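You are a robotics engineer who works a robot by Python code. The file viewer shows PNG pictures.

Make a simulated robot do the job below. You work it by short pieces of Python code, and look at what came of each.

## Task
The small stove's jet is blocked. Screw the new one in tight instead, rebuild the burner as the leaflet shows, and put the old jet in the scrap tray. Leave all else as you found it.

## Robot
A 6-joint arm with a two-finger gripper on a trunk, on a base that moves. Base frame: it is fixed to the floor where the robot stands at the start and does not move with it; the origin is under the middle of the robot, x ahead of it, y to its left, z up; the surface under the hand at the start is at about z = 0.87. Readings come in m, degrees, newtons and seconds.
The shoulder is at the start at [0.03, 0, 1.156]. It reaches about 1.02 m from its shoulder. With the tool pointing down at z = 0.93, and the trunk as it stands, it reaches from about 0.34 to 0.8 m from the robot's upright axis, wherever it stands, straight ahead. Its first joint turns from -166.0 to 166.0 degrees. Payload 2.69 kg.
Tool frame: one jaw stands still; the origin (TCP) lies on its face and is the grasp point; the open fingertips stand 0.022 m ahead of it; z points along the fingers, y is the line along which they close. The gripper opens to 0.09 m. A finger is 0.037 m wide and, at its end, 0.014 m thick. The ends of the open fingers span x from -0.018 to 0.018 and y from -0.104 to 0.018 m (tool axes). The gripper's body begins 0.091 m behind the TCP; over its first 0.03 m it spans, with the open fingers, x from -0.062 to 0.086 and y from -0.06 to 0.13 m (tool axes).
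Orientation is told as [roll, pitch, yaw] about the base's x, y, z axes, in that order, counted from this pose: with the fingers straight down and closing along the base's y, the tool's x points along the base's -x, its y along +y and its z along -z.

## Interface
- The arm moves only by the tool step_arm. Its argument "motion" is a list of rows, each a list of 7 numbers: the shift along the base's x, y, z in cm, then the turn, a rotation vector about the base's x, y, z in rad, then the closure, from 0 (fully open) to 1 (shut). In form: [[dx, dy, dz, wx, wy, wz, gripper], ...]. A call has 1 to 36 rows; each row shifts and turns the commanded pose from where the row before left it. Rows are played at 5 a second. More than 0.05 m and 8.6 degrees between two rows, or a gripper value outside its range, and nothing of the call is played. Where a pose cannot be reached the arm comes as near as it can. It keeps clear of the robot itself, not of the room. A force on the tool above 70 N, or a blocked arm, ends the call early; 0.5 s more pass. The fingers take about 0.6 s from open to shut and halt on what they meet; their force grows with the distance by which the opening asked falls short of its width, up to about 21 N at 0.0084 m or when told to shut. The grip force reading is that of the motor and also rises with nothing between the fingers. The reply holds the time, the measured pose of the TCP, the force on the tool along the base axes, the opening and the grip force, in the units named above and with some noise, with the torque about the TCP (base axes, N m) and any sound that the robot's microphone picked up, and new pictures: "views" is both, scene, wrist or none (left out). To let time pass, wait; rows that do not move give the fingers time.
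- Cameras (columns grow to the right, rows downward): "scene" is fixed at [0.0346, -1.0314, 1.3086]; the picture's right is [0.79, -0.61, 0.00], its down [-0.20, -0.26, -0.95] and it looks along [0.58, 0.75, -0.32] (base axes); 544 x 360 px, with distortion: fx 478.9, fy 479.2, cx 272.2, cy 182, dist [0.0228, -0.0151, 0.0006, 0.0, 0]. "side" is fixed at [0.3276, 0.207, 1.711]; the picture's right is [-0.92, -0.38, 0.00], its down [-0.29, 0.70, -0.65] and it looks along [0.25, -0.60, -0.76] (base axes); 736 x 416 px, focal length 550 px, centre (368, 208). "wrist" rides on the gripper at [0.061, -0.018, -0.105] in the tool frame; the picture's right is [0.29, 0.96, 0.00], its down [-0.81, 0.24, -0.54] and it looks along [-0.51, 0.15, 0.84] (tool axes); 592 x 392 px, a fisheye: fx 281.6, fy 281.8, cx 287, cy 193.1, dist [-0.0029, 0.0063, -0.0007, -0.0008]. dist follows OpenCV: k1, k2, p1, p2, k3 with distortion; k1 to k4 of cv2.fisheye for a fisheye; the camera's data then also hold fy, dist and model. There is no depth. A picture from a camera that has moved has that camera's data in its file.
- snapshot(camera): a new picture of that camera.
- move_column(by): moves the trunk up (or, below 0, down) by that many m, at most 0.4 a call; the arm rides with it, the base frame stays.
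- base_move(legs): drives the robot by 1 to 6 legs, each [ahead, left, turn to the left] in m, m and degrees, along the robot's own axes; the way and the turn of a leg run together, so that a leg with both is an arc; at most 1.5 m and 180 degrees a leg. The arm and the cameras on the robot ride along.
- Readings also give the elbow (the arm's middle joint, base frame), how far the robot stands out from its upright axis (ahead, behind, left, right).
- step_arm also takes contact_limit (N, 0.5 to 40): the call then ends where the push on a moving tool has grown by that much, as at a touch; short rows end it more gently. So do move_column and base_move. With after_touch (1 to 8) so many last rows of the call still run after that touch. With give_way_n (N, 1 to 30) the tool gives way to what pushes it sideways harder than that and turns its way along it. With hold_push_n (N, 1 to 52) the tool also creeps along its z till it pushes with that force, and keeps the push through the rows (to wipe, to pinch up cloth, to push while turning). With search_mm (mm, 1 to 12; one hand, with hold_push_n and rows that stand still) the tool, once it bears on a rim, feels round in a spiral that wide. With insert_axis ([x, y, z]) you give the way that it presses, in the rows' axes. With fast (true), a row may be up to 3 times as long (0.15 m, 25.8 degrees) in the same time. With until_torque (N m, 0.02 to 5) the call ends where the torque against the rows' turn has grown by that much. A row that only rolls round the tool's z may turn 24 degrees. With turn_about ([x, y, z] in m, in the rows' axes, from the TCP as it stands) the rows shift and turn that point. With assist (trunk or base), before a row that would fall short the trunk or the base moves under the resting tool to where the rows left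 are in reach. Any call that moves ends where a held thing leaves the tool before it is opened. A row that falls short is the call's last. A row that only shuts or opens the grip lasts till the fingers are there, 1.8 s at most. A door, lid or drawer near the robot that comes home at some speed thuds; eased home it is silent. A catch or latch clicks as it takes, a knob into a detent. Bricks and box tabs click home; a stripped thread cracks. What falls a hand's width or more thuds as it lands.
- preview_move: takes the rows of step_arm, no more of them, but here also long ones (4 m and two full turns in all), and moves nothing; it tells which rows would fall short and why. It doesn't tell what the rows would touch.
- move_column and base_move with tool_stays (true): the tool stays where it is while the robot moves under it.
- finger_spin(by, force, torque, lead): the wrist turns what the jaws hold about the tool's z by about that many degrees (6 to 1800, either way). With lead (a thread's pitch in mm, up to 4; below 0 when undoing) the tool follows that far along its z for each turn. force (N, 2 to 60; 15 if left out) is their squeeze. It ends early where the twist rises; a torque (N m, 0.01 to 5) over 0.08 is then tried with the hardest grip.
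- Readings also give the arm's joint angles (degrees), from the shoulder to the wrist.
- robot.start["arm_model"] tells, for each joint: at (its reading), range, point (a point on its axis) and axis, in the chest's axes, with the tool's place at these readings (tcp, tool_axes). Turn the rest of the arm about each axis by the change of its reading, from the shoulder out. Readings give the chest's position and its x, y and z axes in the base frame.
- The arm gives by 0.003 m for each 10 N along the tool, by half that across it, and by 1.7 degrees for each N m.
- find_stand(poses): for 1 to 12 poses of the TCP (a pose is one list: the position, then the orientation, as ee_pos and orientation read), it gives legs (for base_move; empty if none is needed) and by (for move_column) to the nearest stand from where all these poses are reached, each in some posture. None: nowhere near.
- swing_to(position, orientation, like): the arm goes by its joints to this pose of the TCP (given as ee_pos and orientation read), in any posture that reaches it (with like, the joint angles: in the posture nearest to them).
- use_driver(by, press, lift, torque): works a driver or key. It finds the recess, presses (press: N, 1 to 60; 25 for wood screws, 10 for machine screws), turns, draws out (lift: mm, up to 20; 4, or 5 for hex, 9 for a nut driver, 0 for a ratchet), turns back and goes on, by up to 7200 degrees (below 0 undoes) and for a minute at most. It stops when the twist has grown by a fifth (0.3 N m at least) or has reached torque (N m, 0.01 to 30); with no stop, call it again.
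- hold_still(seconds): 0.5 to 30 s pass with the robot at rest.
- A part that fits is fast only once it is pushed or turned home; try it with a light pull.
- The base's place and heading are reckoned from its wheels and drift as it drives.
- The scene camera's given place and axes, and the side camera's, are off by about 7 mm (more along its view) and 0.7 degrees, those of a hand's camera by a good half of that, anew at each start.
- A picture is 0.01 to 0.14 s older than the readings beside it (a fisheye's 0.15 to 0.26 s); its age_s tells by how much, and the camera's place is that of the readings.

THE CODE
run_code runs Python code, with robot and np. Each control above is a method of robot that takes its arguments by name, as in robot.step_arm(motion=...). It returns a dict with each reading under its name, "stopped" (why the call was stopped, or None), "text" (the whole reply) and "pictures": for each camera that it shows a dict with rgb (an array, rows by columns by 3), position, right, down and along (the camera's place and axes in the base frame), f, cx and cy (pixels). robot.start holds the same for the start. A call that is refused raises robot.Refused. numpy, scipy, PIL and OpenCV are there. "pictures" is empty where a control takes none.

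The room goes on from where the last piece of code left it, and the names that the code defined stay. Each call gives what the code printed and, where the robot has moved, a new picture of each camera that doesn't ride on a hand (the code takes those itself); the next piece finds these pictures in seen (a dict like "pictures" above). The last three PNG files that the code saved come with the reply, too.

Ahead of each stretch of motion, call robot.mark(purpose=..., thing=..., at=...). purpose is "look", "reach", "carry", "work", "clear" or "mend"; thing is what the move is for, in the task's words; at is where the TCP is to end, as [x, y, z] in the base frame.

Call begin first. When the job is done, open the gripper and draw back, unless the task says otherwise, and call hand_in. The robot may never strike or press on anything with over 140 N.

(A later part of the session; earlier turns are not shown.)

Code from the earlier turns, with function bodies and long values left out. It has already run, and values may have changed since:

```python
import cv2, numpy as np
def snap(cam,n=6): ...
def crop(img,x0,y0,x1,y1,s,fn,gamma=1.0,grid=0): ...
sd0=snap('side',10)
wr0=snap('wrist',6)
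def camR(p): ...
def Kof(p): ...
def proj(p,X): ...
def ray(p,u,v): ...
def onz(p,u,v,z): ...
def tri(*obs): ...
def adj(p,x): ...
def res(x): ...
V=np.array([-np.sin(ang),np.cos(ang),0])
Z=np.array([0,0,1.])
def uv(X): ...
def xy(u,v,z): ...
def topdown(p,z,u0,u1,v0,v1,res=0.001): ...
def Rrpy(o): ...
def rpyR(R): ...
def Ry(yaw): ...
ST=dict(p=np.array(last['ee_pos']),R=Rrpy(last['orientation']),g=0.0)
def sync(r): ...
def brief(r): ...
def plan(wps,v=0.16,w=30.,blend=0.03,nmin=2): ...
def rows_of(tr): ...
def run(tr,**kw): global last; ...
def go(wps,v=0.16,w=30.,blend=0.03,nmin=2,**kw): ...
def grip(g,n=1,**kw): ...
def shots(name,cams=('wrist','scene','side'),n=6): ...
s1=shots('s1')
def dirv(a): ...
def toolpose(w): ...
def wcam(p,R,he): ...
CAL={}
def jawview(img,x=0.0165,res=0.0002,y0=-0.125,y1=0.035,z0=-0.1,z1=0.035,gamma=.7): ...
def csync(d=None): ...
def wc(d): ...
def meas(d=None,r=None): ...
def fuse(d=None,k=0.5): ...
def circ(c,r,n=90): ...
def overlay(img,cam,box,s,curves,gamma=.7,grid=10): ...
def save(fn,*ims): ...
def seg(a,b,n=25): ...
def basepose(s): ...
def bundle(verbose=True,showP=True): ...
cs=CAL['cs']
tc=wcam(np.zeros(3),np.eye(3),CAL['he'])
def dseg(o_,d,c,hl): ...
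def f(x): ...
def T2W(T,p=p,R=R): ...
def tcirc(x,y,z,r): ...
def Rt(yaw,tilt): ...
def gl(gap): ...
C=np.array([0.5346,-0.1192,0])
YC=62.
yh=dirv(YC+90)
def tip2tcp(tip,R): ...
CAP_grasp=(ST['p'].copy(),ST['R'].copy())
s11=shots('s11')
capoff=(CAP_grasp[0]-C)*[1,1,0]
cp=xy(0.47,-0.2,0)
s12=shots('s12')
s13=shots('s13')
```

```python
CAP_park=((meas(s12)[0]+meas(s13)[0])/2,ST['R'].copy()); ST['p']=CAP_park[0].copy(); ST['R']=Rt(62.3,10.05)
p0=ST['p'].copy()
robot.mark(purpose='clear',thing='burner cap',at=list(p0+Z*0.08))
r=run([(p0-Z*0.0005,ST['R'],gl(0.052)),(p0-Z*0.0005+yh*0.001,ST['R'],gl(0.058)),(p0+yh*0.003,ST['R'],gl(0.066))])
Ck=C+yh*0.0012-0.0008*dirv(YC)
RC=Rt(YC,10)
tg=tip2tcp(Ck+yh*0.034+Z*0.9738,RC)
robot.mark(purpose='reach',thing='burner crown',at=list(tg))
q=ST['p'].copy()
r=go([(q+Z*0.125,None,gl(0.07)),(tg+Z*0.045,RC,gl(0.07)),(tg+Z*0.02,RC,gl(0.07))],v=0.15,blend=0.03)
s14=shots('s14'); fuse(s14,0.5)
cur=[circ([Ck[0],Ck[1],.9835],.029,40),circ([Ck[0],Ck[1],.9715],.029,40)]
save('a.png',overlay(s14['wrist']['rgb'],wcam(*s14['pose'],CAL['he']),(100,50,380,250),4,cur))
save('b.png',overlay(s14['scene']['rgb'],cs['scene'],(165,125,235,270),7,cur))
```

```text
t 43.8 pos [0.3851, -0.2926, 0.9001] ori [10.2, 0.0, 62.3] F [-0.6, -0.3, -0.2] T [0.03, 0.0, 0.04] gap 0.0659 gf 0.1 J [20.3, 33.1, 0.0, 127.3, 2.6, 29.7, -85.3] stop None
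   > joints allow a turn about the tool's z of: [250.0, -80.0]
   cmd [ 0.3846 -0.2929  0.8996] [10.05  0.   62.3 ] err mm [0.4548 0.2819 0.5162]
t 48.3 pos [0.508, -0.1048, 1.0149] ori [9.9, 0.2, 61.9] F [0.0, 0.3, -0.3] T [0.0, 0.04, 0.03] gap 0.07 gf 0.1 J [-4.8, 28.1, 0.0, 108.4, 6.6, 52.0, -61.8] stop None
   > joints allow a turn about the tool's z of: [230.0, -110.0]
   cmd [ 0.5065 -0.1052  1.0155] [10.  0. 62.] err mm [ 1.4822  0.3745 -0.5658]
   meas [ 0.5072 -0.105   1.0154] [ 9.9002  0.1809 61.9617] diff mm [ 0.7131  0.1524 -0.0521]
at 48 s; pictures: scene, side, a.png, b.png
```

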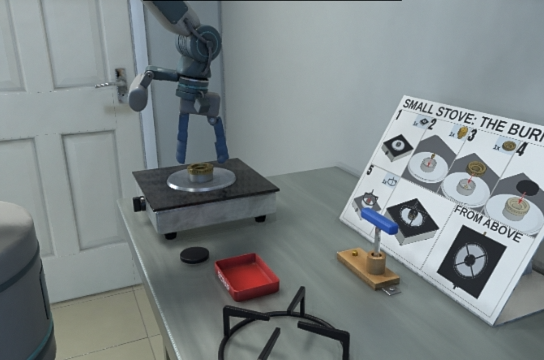

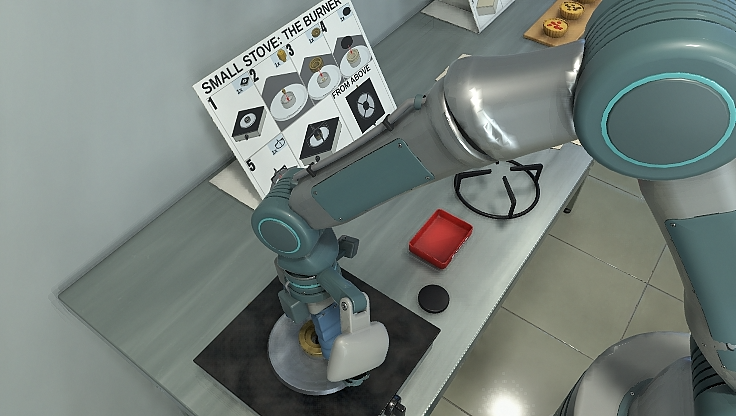

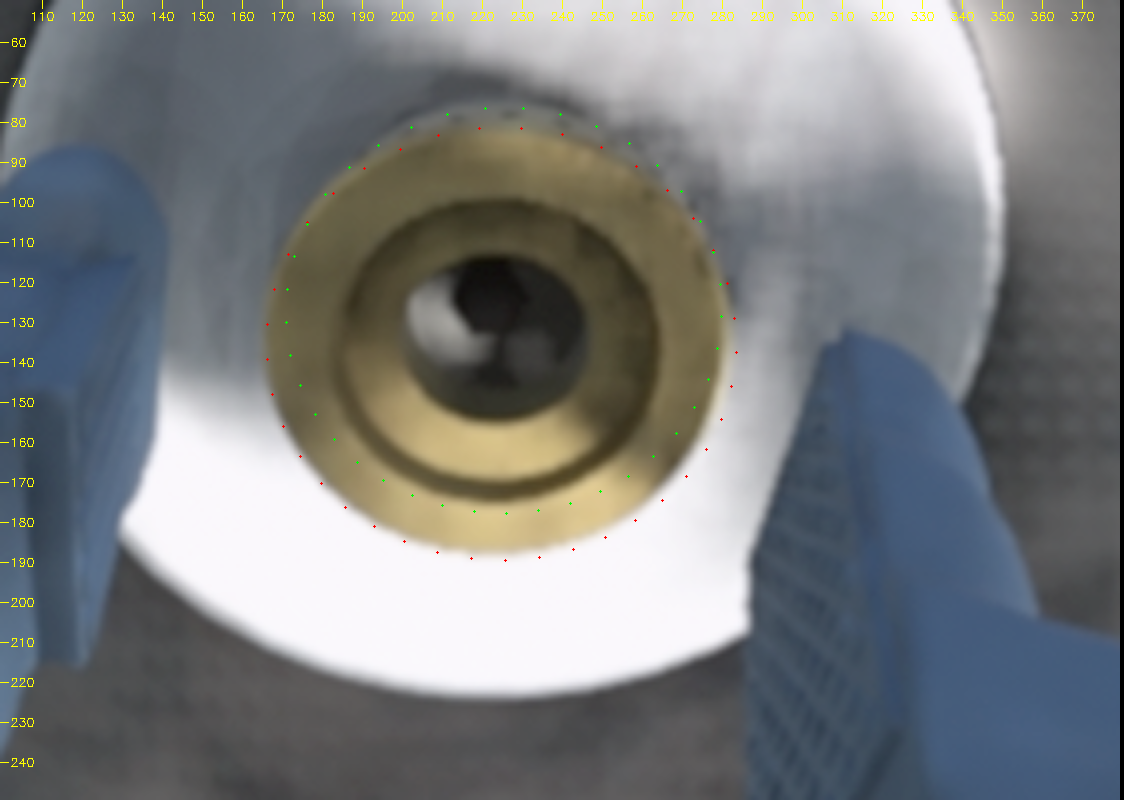

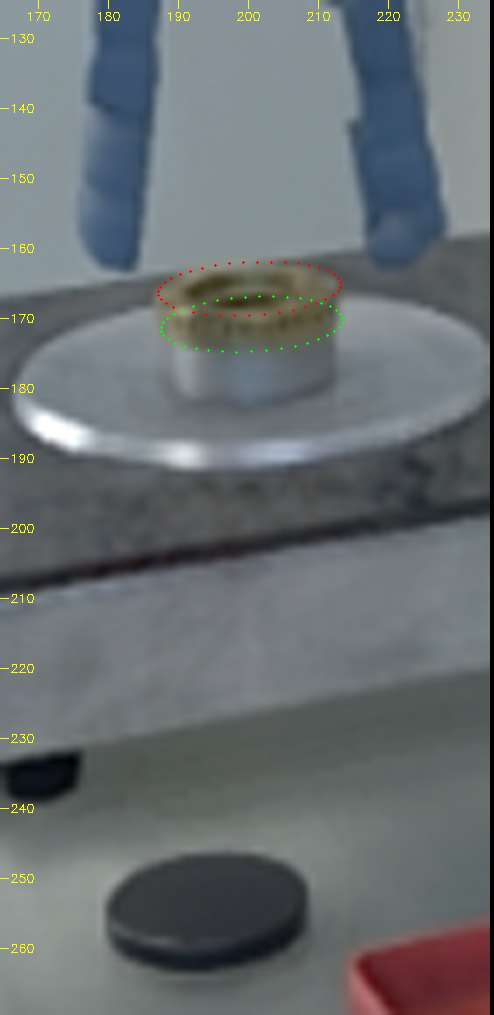

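```python
tg1=tip2tcp(Ck+yh*0.0335+Z*0.9738,RC); tg=tip2tcp(Ck+yh*0.0293+Z*0.9738,RC)
r=go([(tg1,RC,gl(0.068))],v=0.04,contact_limit=5)
assert not r['stopped']
r=run([((tg1+tg)/2,RC,gl(0.062)),(tg,RC,gl(0.058)),(tg,RC,gl(0.054)),(tg,RC,gl(0.048)),(tg,RC,gl(0.048)),(tg,RC,gl(0.048))])
s15=shots('s15'); fuse(s15,0.3); CR_grasp=(ST['p'].copy(),ST['R'].copy())
robot.mark(purpose='carry',thing='burner crown',at=list(xy(0.61,-0.2,0.90)))
r=go([(ST['p']+Z*0.035,None,None)],v=0.04)
s16=shots('s16'); fuse(s16,0.3)
save('a.png',overlay(s15['wrist']['rgb'],tc,(130,40,350,230),3,[]),overlay(s16['wrist']['rgb'],tc,(130,40,350,230),3,[]))
save('b.png',overlay(s15['scene']['rgb'],tc,(170,135,230,190),12,[]),overlay(s16['scene']['rgb'],tc,(170,135,230,190),12,[]))
```

```text
t 49.9 pos [0.5079, -0.105, 0.9952] ori [10.0, 0.3, 61.9] F [0.7, 0.4, 0.2] T [0.0, 0.05, -0.02] gap 0.068 gf 0.1 J [-4.8, 30.1, 0.0, 108.8, 6.8, 49.8, -62.1] stop None
   > joints allow a turn about the tool's z of: [230.0, -110.0]
   cmd [ 0.507  -0.1054  0.9955] [10.  0. 62.] err mm [ 0.9408  0.4092 -0.2658]
t 51.4 pos [0.511, -0.1069, 0.9953] ori [10.1, 0.0, 61.8] F [0.7, -0.9, 1.1] T [-0.03, 0.01, 0.04] gap 0.0557 gf 20.4 J [-4.4, 30.3, 0.0, 108.4, 7.1, 49.9, -62.8] stop None
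   > mean force: [0.44, -0.15, 0.46]
   > joints allow a turn about the tool's z of: [230.0, -110.0]
   cmd [ 0.5107 -0.1074  0.9955] [10.  0. 62.] err mm [ 0.3324  0.481  -0.1658]
   meas [ 0.5105 -0.1075  0.9955] [10.1223 -0.064  61.8739] diff mm [-0.2089 -0.1647  0.0818]
t 53.1 pos [0.5103, -0.1058, 1.0303] ori [10.2, 0.0, 61.8] F [-0.6, 0.2, -1.9] T [0.02, 0.06, 0.06] gap 0.0557 gf 20.4 J [-4.4, 27.1, 0.0, 107.2, 6.8, 54.4, -62.1] stop None
   > joints allow a turn about the tool's z of: [230.0, -110.0]
   cmd [ 0.5106 -0.1074  1.0305] [10.0367 -0.0192 61.9622] err mm [-0.305   1.6304 -0.1903]
   meas [ 0.5099 -0.106   1.0309] [10.259  -0.0352 61.8401] diff mm [-0.6609  1.4142  0.3836]
at 53 s; pictures: scene, side, a.png, b.png
```

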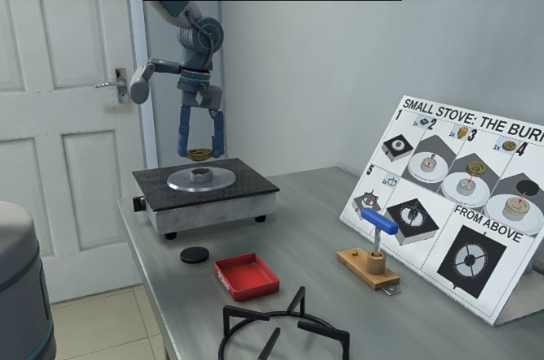

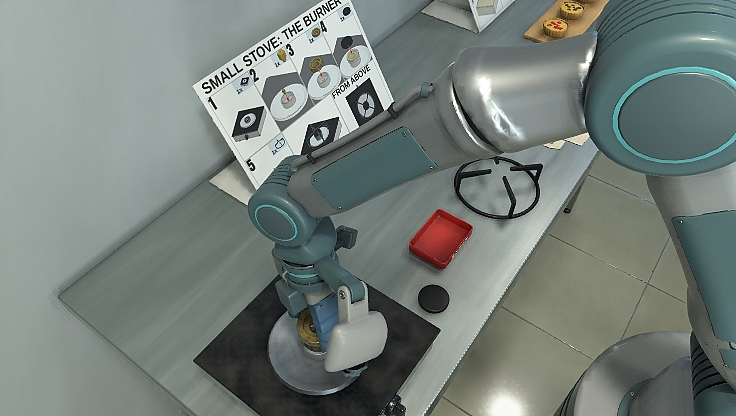

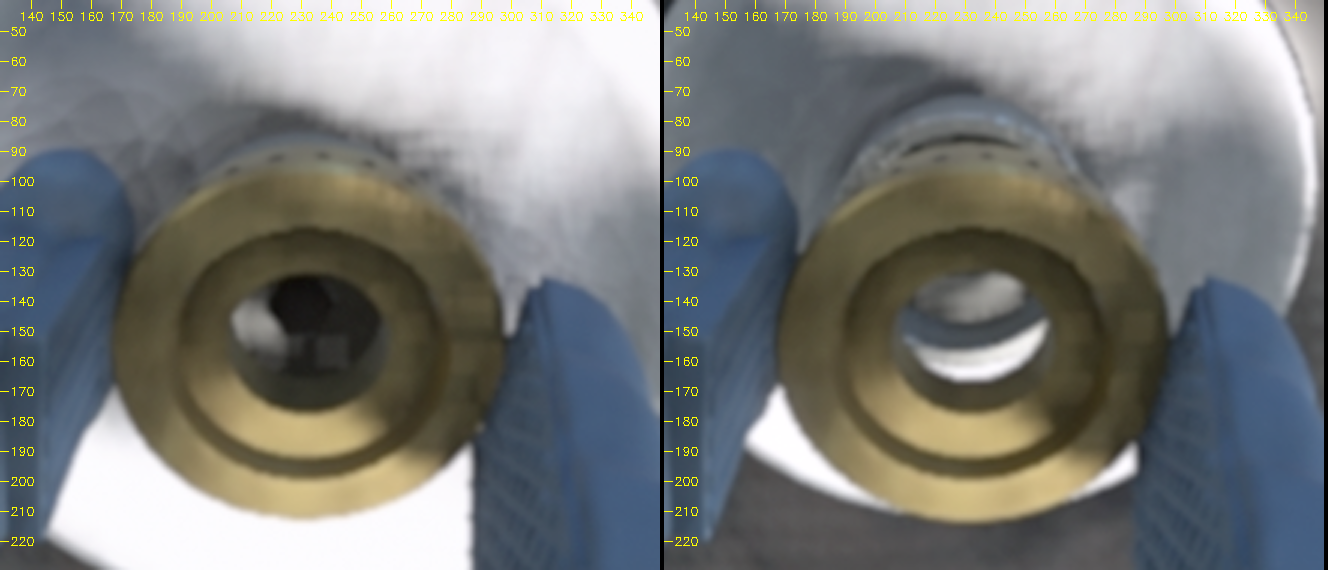

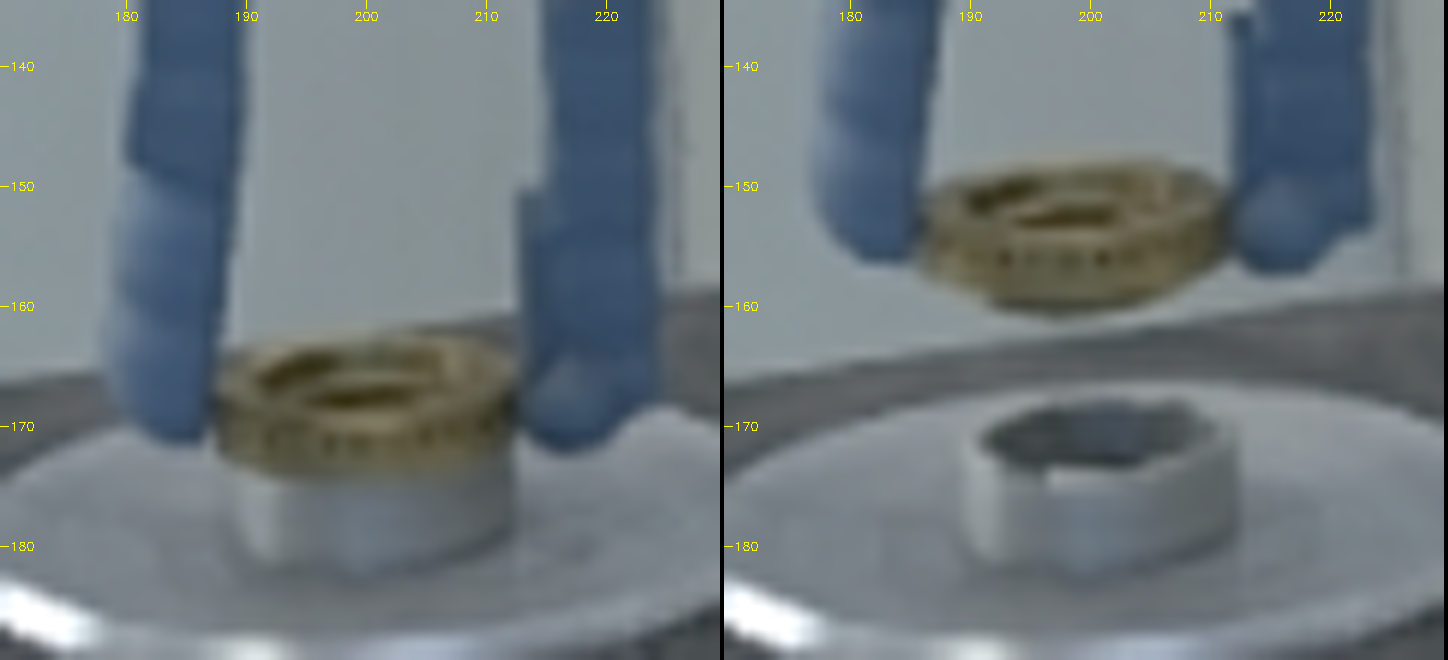

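```python
croff=(CR_grasp[0]-C)*[1,1,0]
kp=xy(0.61,-0.2,0)
robot.mark(purpose='carry',thing='burner crown',at=list(kp+croff+Z*0.90))
r=go([(xy(0.605,-0.19,1.025)+croff,None,None),(kp+croff+Z*0.97,None,None),(kp+croff+Z*0.910,None,None)],v=0.13,blend=0.035)
r=go([(kp+croff+Z*0.892,None,None)],v=0.015,contact_limit=3.0)
s17=shots('s17',n=10); print(meas(s17)[0])
save('a.png',overlay(s17['wrist']['rgb'],tc,(130,40,350,230),3,[]),overlay(s17['scene']['rgb'],cs['scene'],(225,205,305,265),8,[]))
save('b.png',crop(s17['side']['rgb'],290,312,346,368,13,None,0.8,10),crop(s17['scene']['rgb'],180,155,222,195,17,None,0.8,10))
```

```text
t 57.7 pos [0.5224, -0.3253, 0.9085] ori [10.1, 0.1, 61.8] F [0.3, 0.0, -1.0] T [0.01, 0.05, -0.01] gap 0.0557 gf 20.4 J [18.6, 43.0, 0.0, 101.3, 2.3, 45.5, -82.5] stop None
   > joints allow a turn about the tool's z of: [250.0, -90.0]
   cmd [ 0.5213 -0.327   0.91  ] [10.1034 -0.0241 61.9256] err mm [ 1.1177  1.7115 -1.5   ]
t 59.4 pos [0.5231, -0.3258, 0.9008] ori [10.1, 0.1, 61.8] F [0.1, 0.0, -2.0] T [0.01, 0.02, -0.01] gap 0.0557 gf 20.1 J [18.6, 43.8, 0.0, 101.1, 2.3, 44.9, -82.6] stop stopped in row 6: the force on the tool changed by as much as was asked; the commanded pose now lies on the row's line, as far along as the tool got
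   > joints allow a turn about the tool's z of: [250.0, -90.0]
   > stopped in row 6: the force on the tool changed by as much as was asked; the commanded pose now lies on the row's line, as far along as the tool got
   cmd [ 0.5213 -0.327   0.892 ] [10.1034 -0.0241 61.9256] err mm [1.8177 1.2115 8.8   ]
[ 0.5227 -0.3266  0.9009]
at 59 s; pictures: scene, side, a.png, b.png
```

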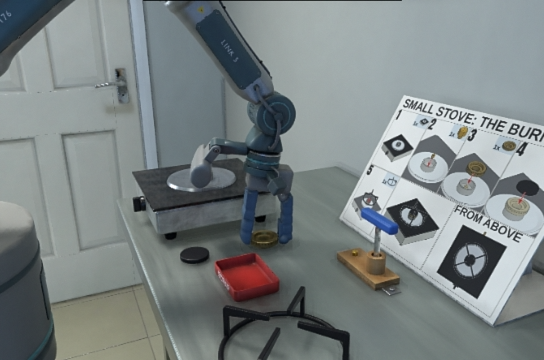

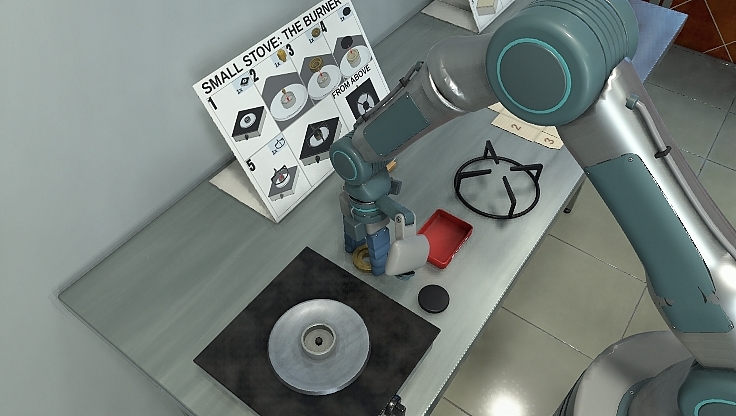

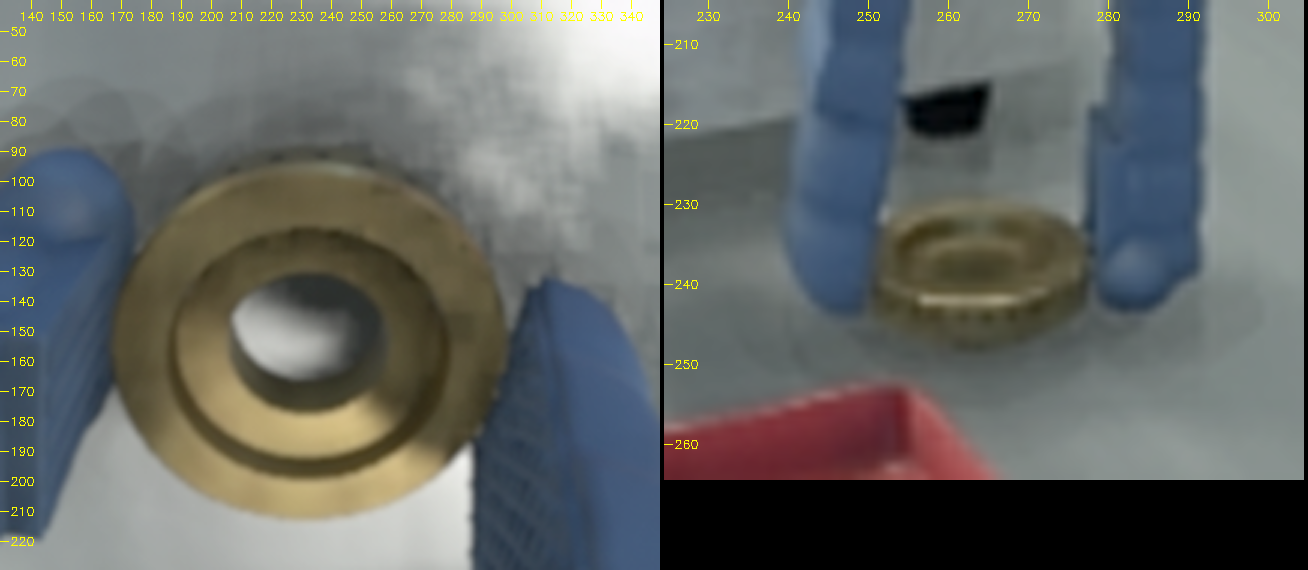

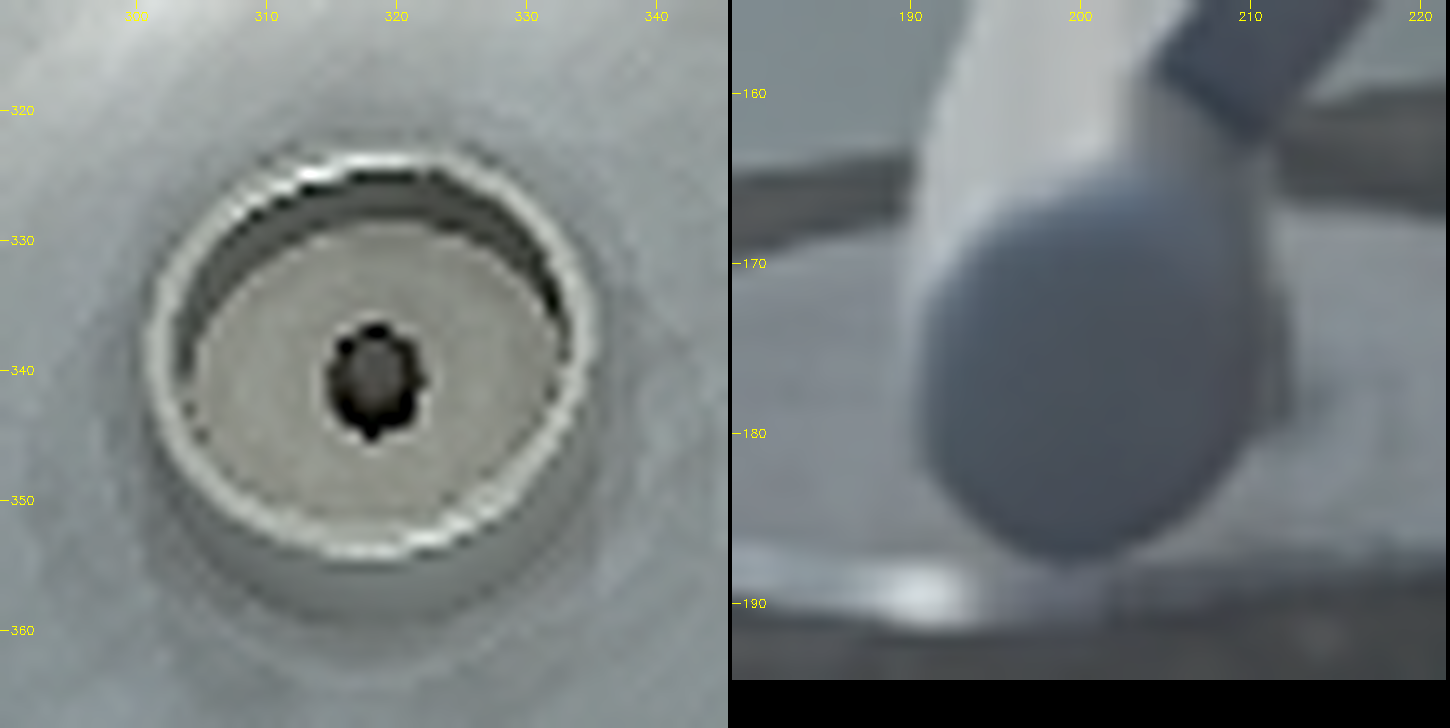

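```python
CR_park=(meas(s17)[0],ST['R'].copy()); fuse(s17,1.0); ST['R']=Rt(61.85,10.1)
def boxc(c,a,hx,hy,hz,n=12):
    ex,ey=dirv(a),dirv(a+90); out=[]
    for s1_ in(-1,1):
        for s2_ in(-1,1):
            out+=[seg(c-ex*hx+ey*hy*s1_+Z*hz*s2_,c+ex*hx+ey*hy*s1_+Z*hz*s2_,n*2),seg(c+ex*hx*s1_-ey*hy+Z*hz*s2_,c+ex*hx*s1_+ey*hy+Z*hz*s2_,n//2),seg(c+ex*hx*s1_+ey*hy*s2_-Z*hz,c+ex*hx*s1_+ey*hy*s2_+Z*hz,n//2)]
    return np.vstack(out)
H=CAL['P']['handle'].copy()
cur=[boxc(H,76.3,.045,.009,.009),circ([H[0],H[1],.9163],.015,30),circ([H[0],H[1],.9163],.008,20),seg(H,H-Z*.09)]
save('a.png',overlay(s16['scene']['rgb'],cs['scene'],(350,200,405,280),11,cur),overlay(sd0['rgb'],cs['side'],(352,112,402,176),13,cur))
save('b.png',overlay(s1['wrist']['rgb'],cs['s1'],(168,215,235,290),10,cur),overlay(wr0['rgb'],cs['s0'],(88,195,155,265),10,cur))
save('c.png',crop(s17['wrist']['rgb'],0,0,592,392,2,None,0.8,50))
```

```text
meas [ 0.5227 -0.3266  0.9009] [10.1268  0.0367 61.863 ] diff mm [-0.4262 -0.7692  0.1463]
at 59 s; pictures: a.png, b.png, c.png
```

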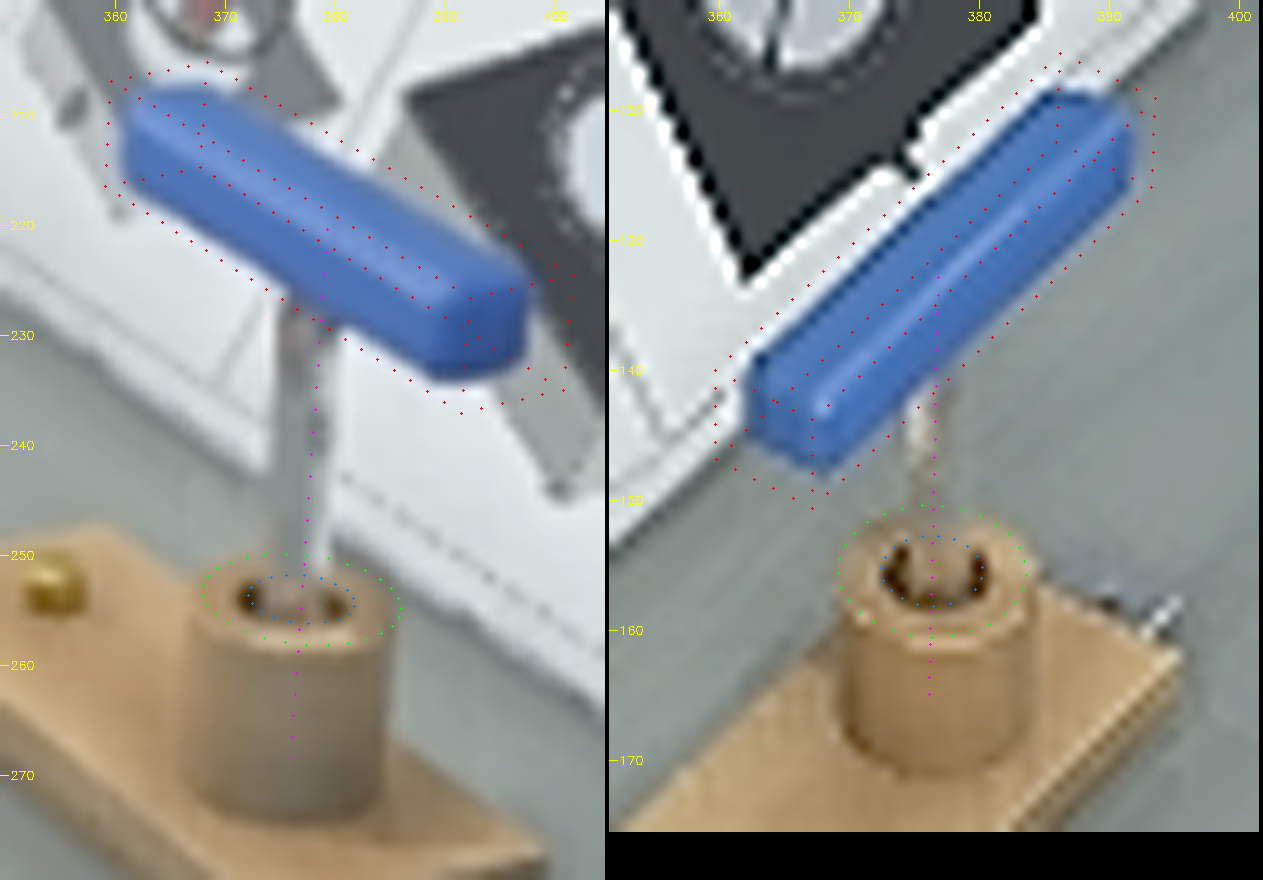

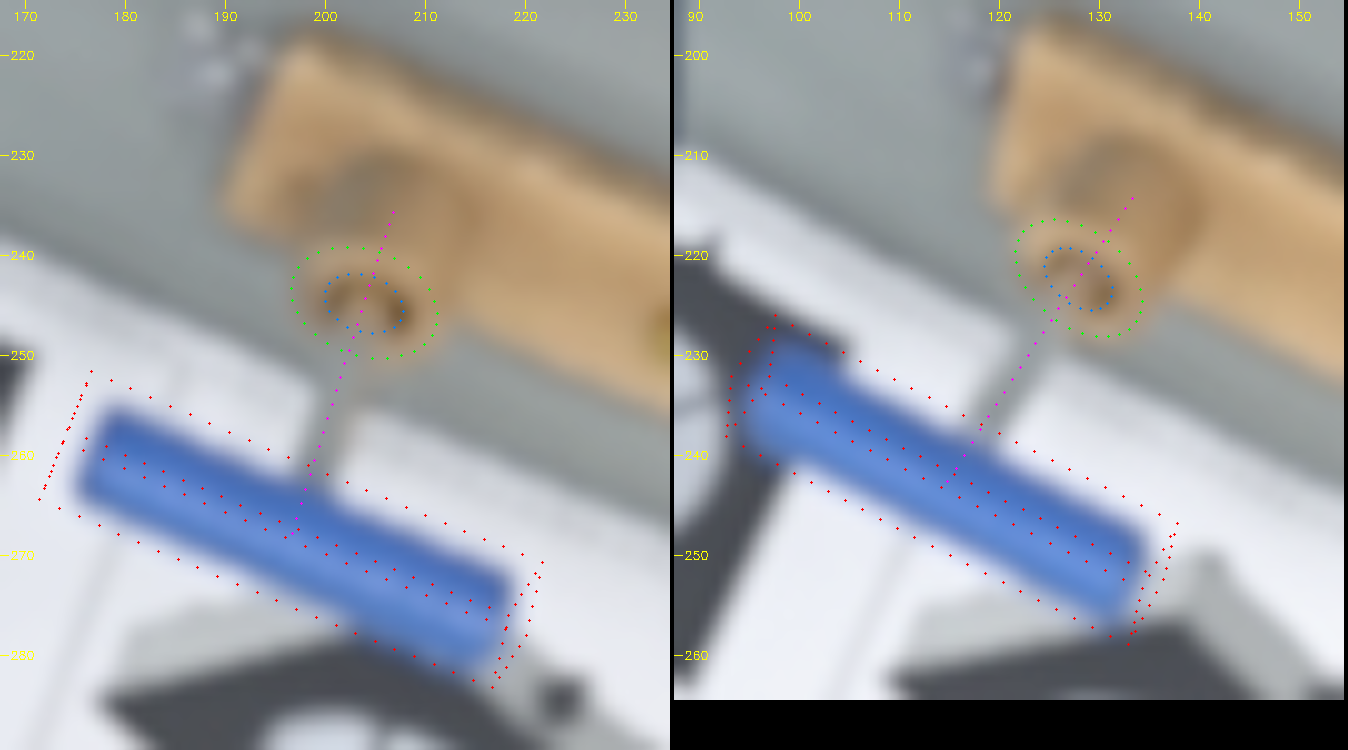

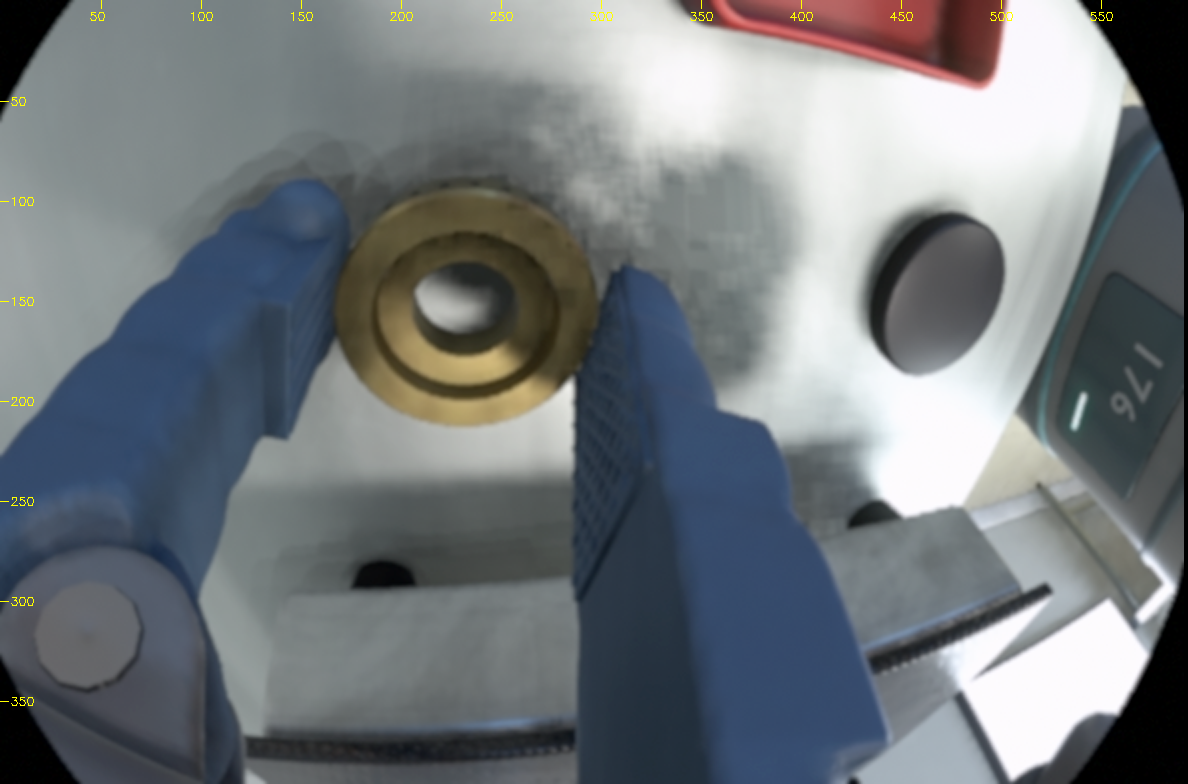

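```python
p0=ST['p'].copy()
robot.mark(purpose='clear',thing='burner crown',at=list(p0+Z*0.06))
r=run([(p0-Z*0.0004,ST['R'],gl(0.056)),(p0-Z*0.0004+yh*0.001,ST['R'],gl(0.062)),(p0+yh*0.003,ST['R'],gl(0.069))])
H=np.array([0.6178,-0.562,0.978]); YD=76.3; yd=dirv(YD+90); RD=Ry(YD)
tg=H+yd*0.013+Z*0.006
robot.mark(purpose='reach',thing='socket driver',at=list(tg))
q=ST['p'].copy()
r=go([(q+Z*0.06,None,gl(0.069)),(tg+Z*0.08+V*0.06,RD,gl(0.05)),(tg+Z*0.07,RD,gl(0.05)),(tg+Z*0.045,RD,gl(0.05))],v=0.15,blend=0.03)
s18=shots('s18',n=10); fuse(s18,0.6)
cur=[boxc(H,76.3,.04,.008,.008),circ([H[0],H[1],.9163],.015,30),circ(CAL['P']['jet'],.005,12)]
save('a.png',overlay(s18['wrist']['rgb'],wcam(*s18['pose'],CAL['he']),(130,30,370,260),5,cur))
save('b.png',overlay(s18['scene']['rgb'],cs['scene'],(335,160,425,280),8,cur))
```

```text
t 60.6 pos [0.5188, -0.325, 0.9022] ori [10.3, -0.1, 61.8] F [1.1, -0.3, -0.8] T [-0.04, -0.01, -0.03] gap 0.0687 gf 0.0 J [18.6, 43.4, 0.0, 101.8, 2.5, 44.7, -82.7] stop None
   > joints allow a turn about the tool's z of: [250.0, -90.0]
   cmd [ 0.52   -0.3252  0.9009] [10.1   0.   61.85] err mm [-1.225   0.1608  1.2537]
t 64.5 pos [0.6045, -0.5611, 1.0284] ori [0.2, -0.1, 76.4] F [0.9, 0.3, 0.1] T [0.01, 0.03, 0.0] gap 0.0494 gf 0.0 J [34.3, 50.1, 0.0, 63.9, 0.0, 66.0, -111.0] stop None
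   > joints allow a turn about the tool's z of: [280.0, -60.0]
   cmd [ 0.6052 -0.5589  1.029 ] [ 0.   0.  76.3] err mm [-0.6699 -2.1789 -0.6   ]
   meas [ 0.604  -0.5611  1.0292] [ 0.1573 -0.0506 76.4151] diff mm [-1.1946 -2.1786  0.2202]
at 64 s; pictures: scene, side, a.png, b.png
```

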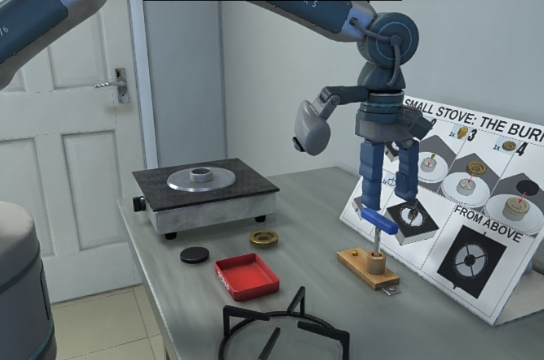

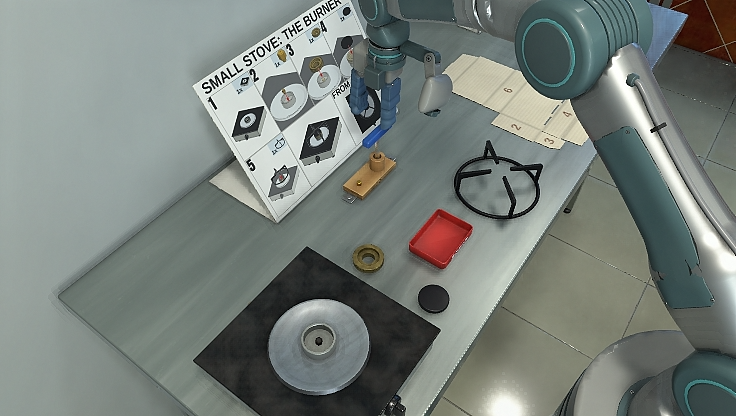

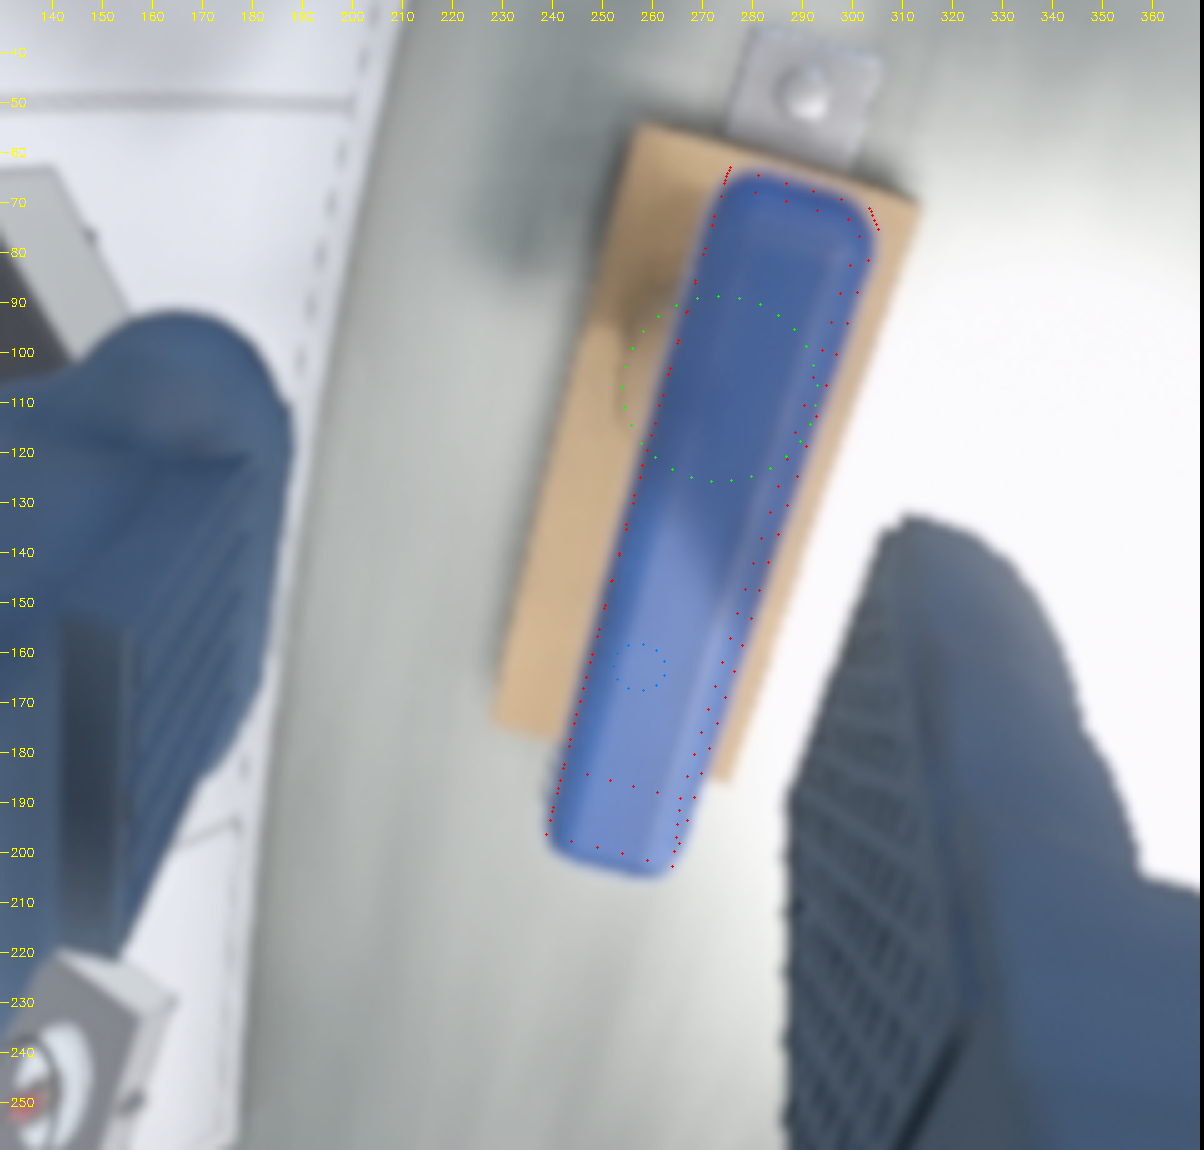

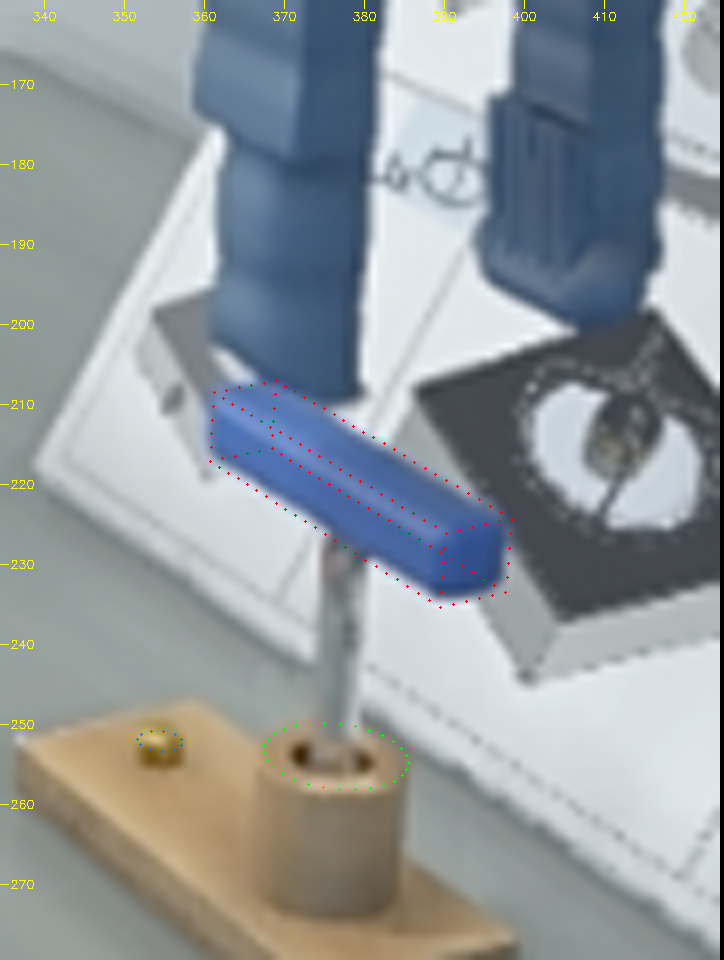

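```python
H=H+V*0.0008
tg1=H+yd*0.0125+Z*0.0055; tg=H+yd*0.0087+Z*0.0055
r=go([(tg1,RD,gl(0.036))],v=0.05,contact_limit=5)
assert not r['stopped']
s19=shots('s19',n=6); fuse(s19,0.3)
save('a.png',overlay(s19['wrist']['rgb'],wcam(*s19['pose'],CAL['he']),(130,30,370,300),4,[boxc(H,76.3,.041,.0085,.008)]),overlay(s19['scene']['rgb'],cs['scene'],(335,160,425,280),8,[]))
```

```text
t 67.0 pos [0.6068, -0.5574, 0.9847] ori [0.1, 0.0, 76.4] F [-0.3, 0.5, -0.1] T [0.02, -0.01, 0.01] gap 0.0355 gf 0.1 J [34.0, 52.7, 0.0, 66.0, 0.0, 61.1, -110.7] stop None
   > joints allow a turn about the tool's z of: [280.0, -60.0]
   cmd [ 0.6058 -0.5583  0.9835] [ 0.   0.  76.3] err mm [0.9549 0.8623 1.2   ]
   meas [ 0.6061 -0.558   0.9847] [ 0.0813 -0.0098 76.4821] diff mm [0.2556 0.3121 1.171 ]
at 67 s; pictures: scene, side, a.png
```

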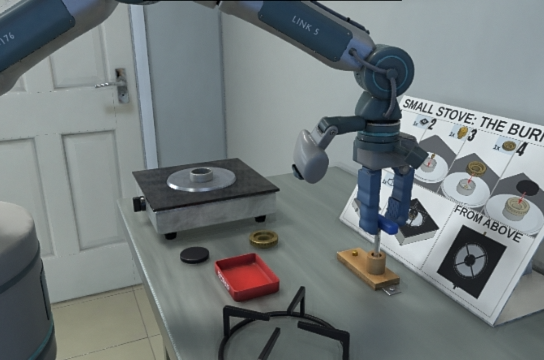

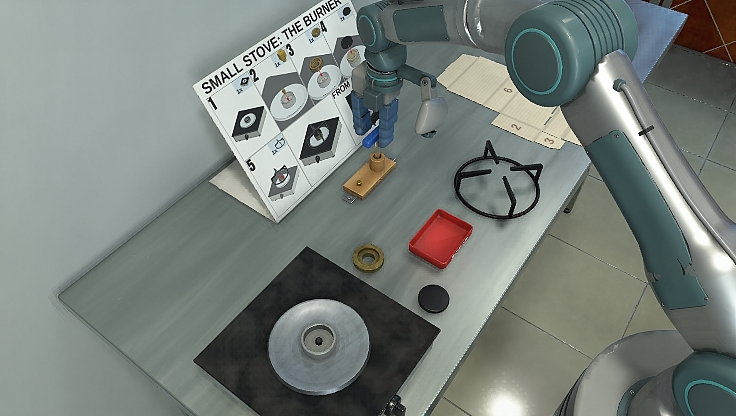

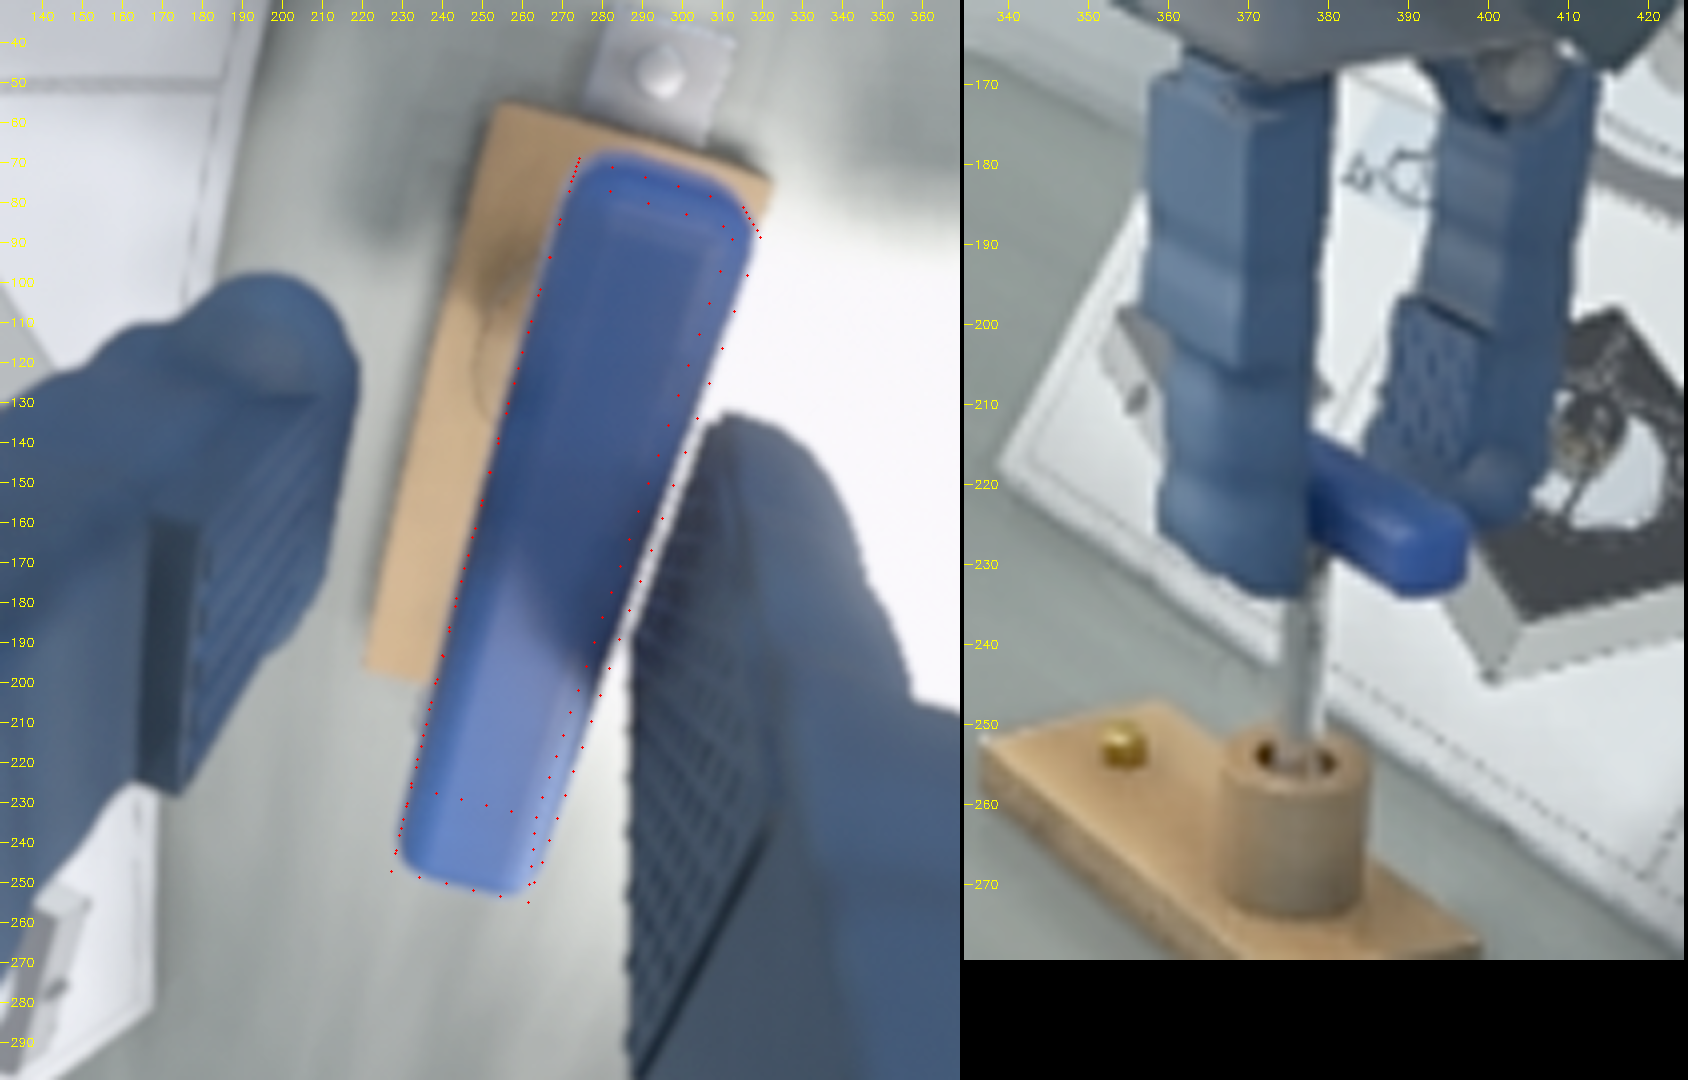

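```python
H=H-V*0.0005
tg=H+yd*0.0084+Z*0.0055
r=run([((ST['p']+tg)/2,RD,gl(0.026)),(tg,RD,gl(0.019)),(tg,RD,gl(0.012)),(tg,RD,1.0),(tg,RD,1.0),(tg,RD,1.0)])
s20=shots('s20',n=6); fuse(s20,0.3); DR_grasp=(ST['p'].copy(),ST['R'].copy())
robot.mark(purpose='carry',thing='socket driver',at=[0.527,-0.117,1.075])
r=go([(ST['p']+Z*0.06,None,None)],v=0.05,contact_limit=8)
s21=shots('s21',n=12); fuse(s21,0.3)
save('a.png',overlay(s20['wrist']['rgb'],tc,(190,50,340,270),4,[]),overlay(s21['wrist']['rgb'],tc,(190,50,340,270),4,[]))
save('b.png',overlay(s21['scene']['rgb'],tc,(345,170,415,275),10,[]),overlay(s21['side']['rgb'],tc,(345,90,405,190),10,[]))
```

```text
t 68.9 pos [0.6114, -0.5577, 0.9831] ori [0.2, 0.0, 76.5] F [-0.7, -0.1, -0.9] T [0.02, 0.05, -0.02] gap 0.0173 gf 21.4 J [33.9, 53.4, 0.0, 64.6, 0.0, 61.8, -110.7] stop None
   > mean force: [-0.42, 0.08, -0.06]
   > joints allow a turn about the tool's z of: [280.0, -60.0]
   cmd [ 0.6097 -0.5597  0.9835] [ 0.   0.  76.3] err mm [ 1.69    2.0191 -0.4   ]
   meas [ 0.6109 -0.5587  0.9833] [ 0.1554  0.0033 76.5263] diff mm [ 1.1985  1.0564 -0.2347]
t 71.9 pos [0.6099, -0.5567, 1.0437] ori [0.1, 0.0, 76.5] F [0.3, -0.2, -1.5] T [0.0, 0.0, -0.02] gap 0.0173 gf 20.8 J [33.8, 49.6, 0.0, 62.5, 0.0, 67.6, -110.6] stop None
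   > joints allow a turn about the tool's z of: [280.0, -60.0]
   cmd [ 0.6101 -0.5594  1.0434] [ 0.0466  0.0011 76.3679] err mm [-0.1696  2.7022  0.2704]
   meas [ 0.6099 -0.5574  1.0442] [ 0.0189 -0.0113 76.5005] diff mm [-0.1718  1.9807  0.7719]
at 72 s; pictures: scene, side, a.png, b.png
```

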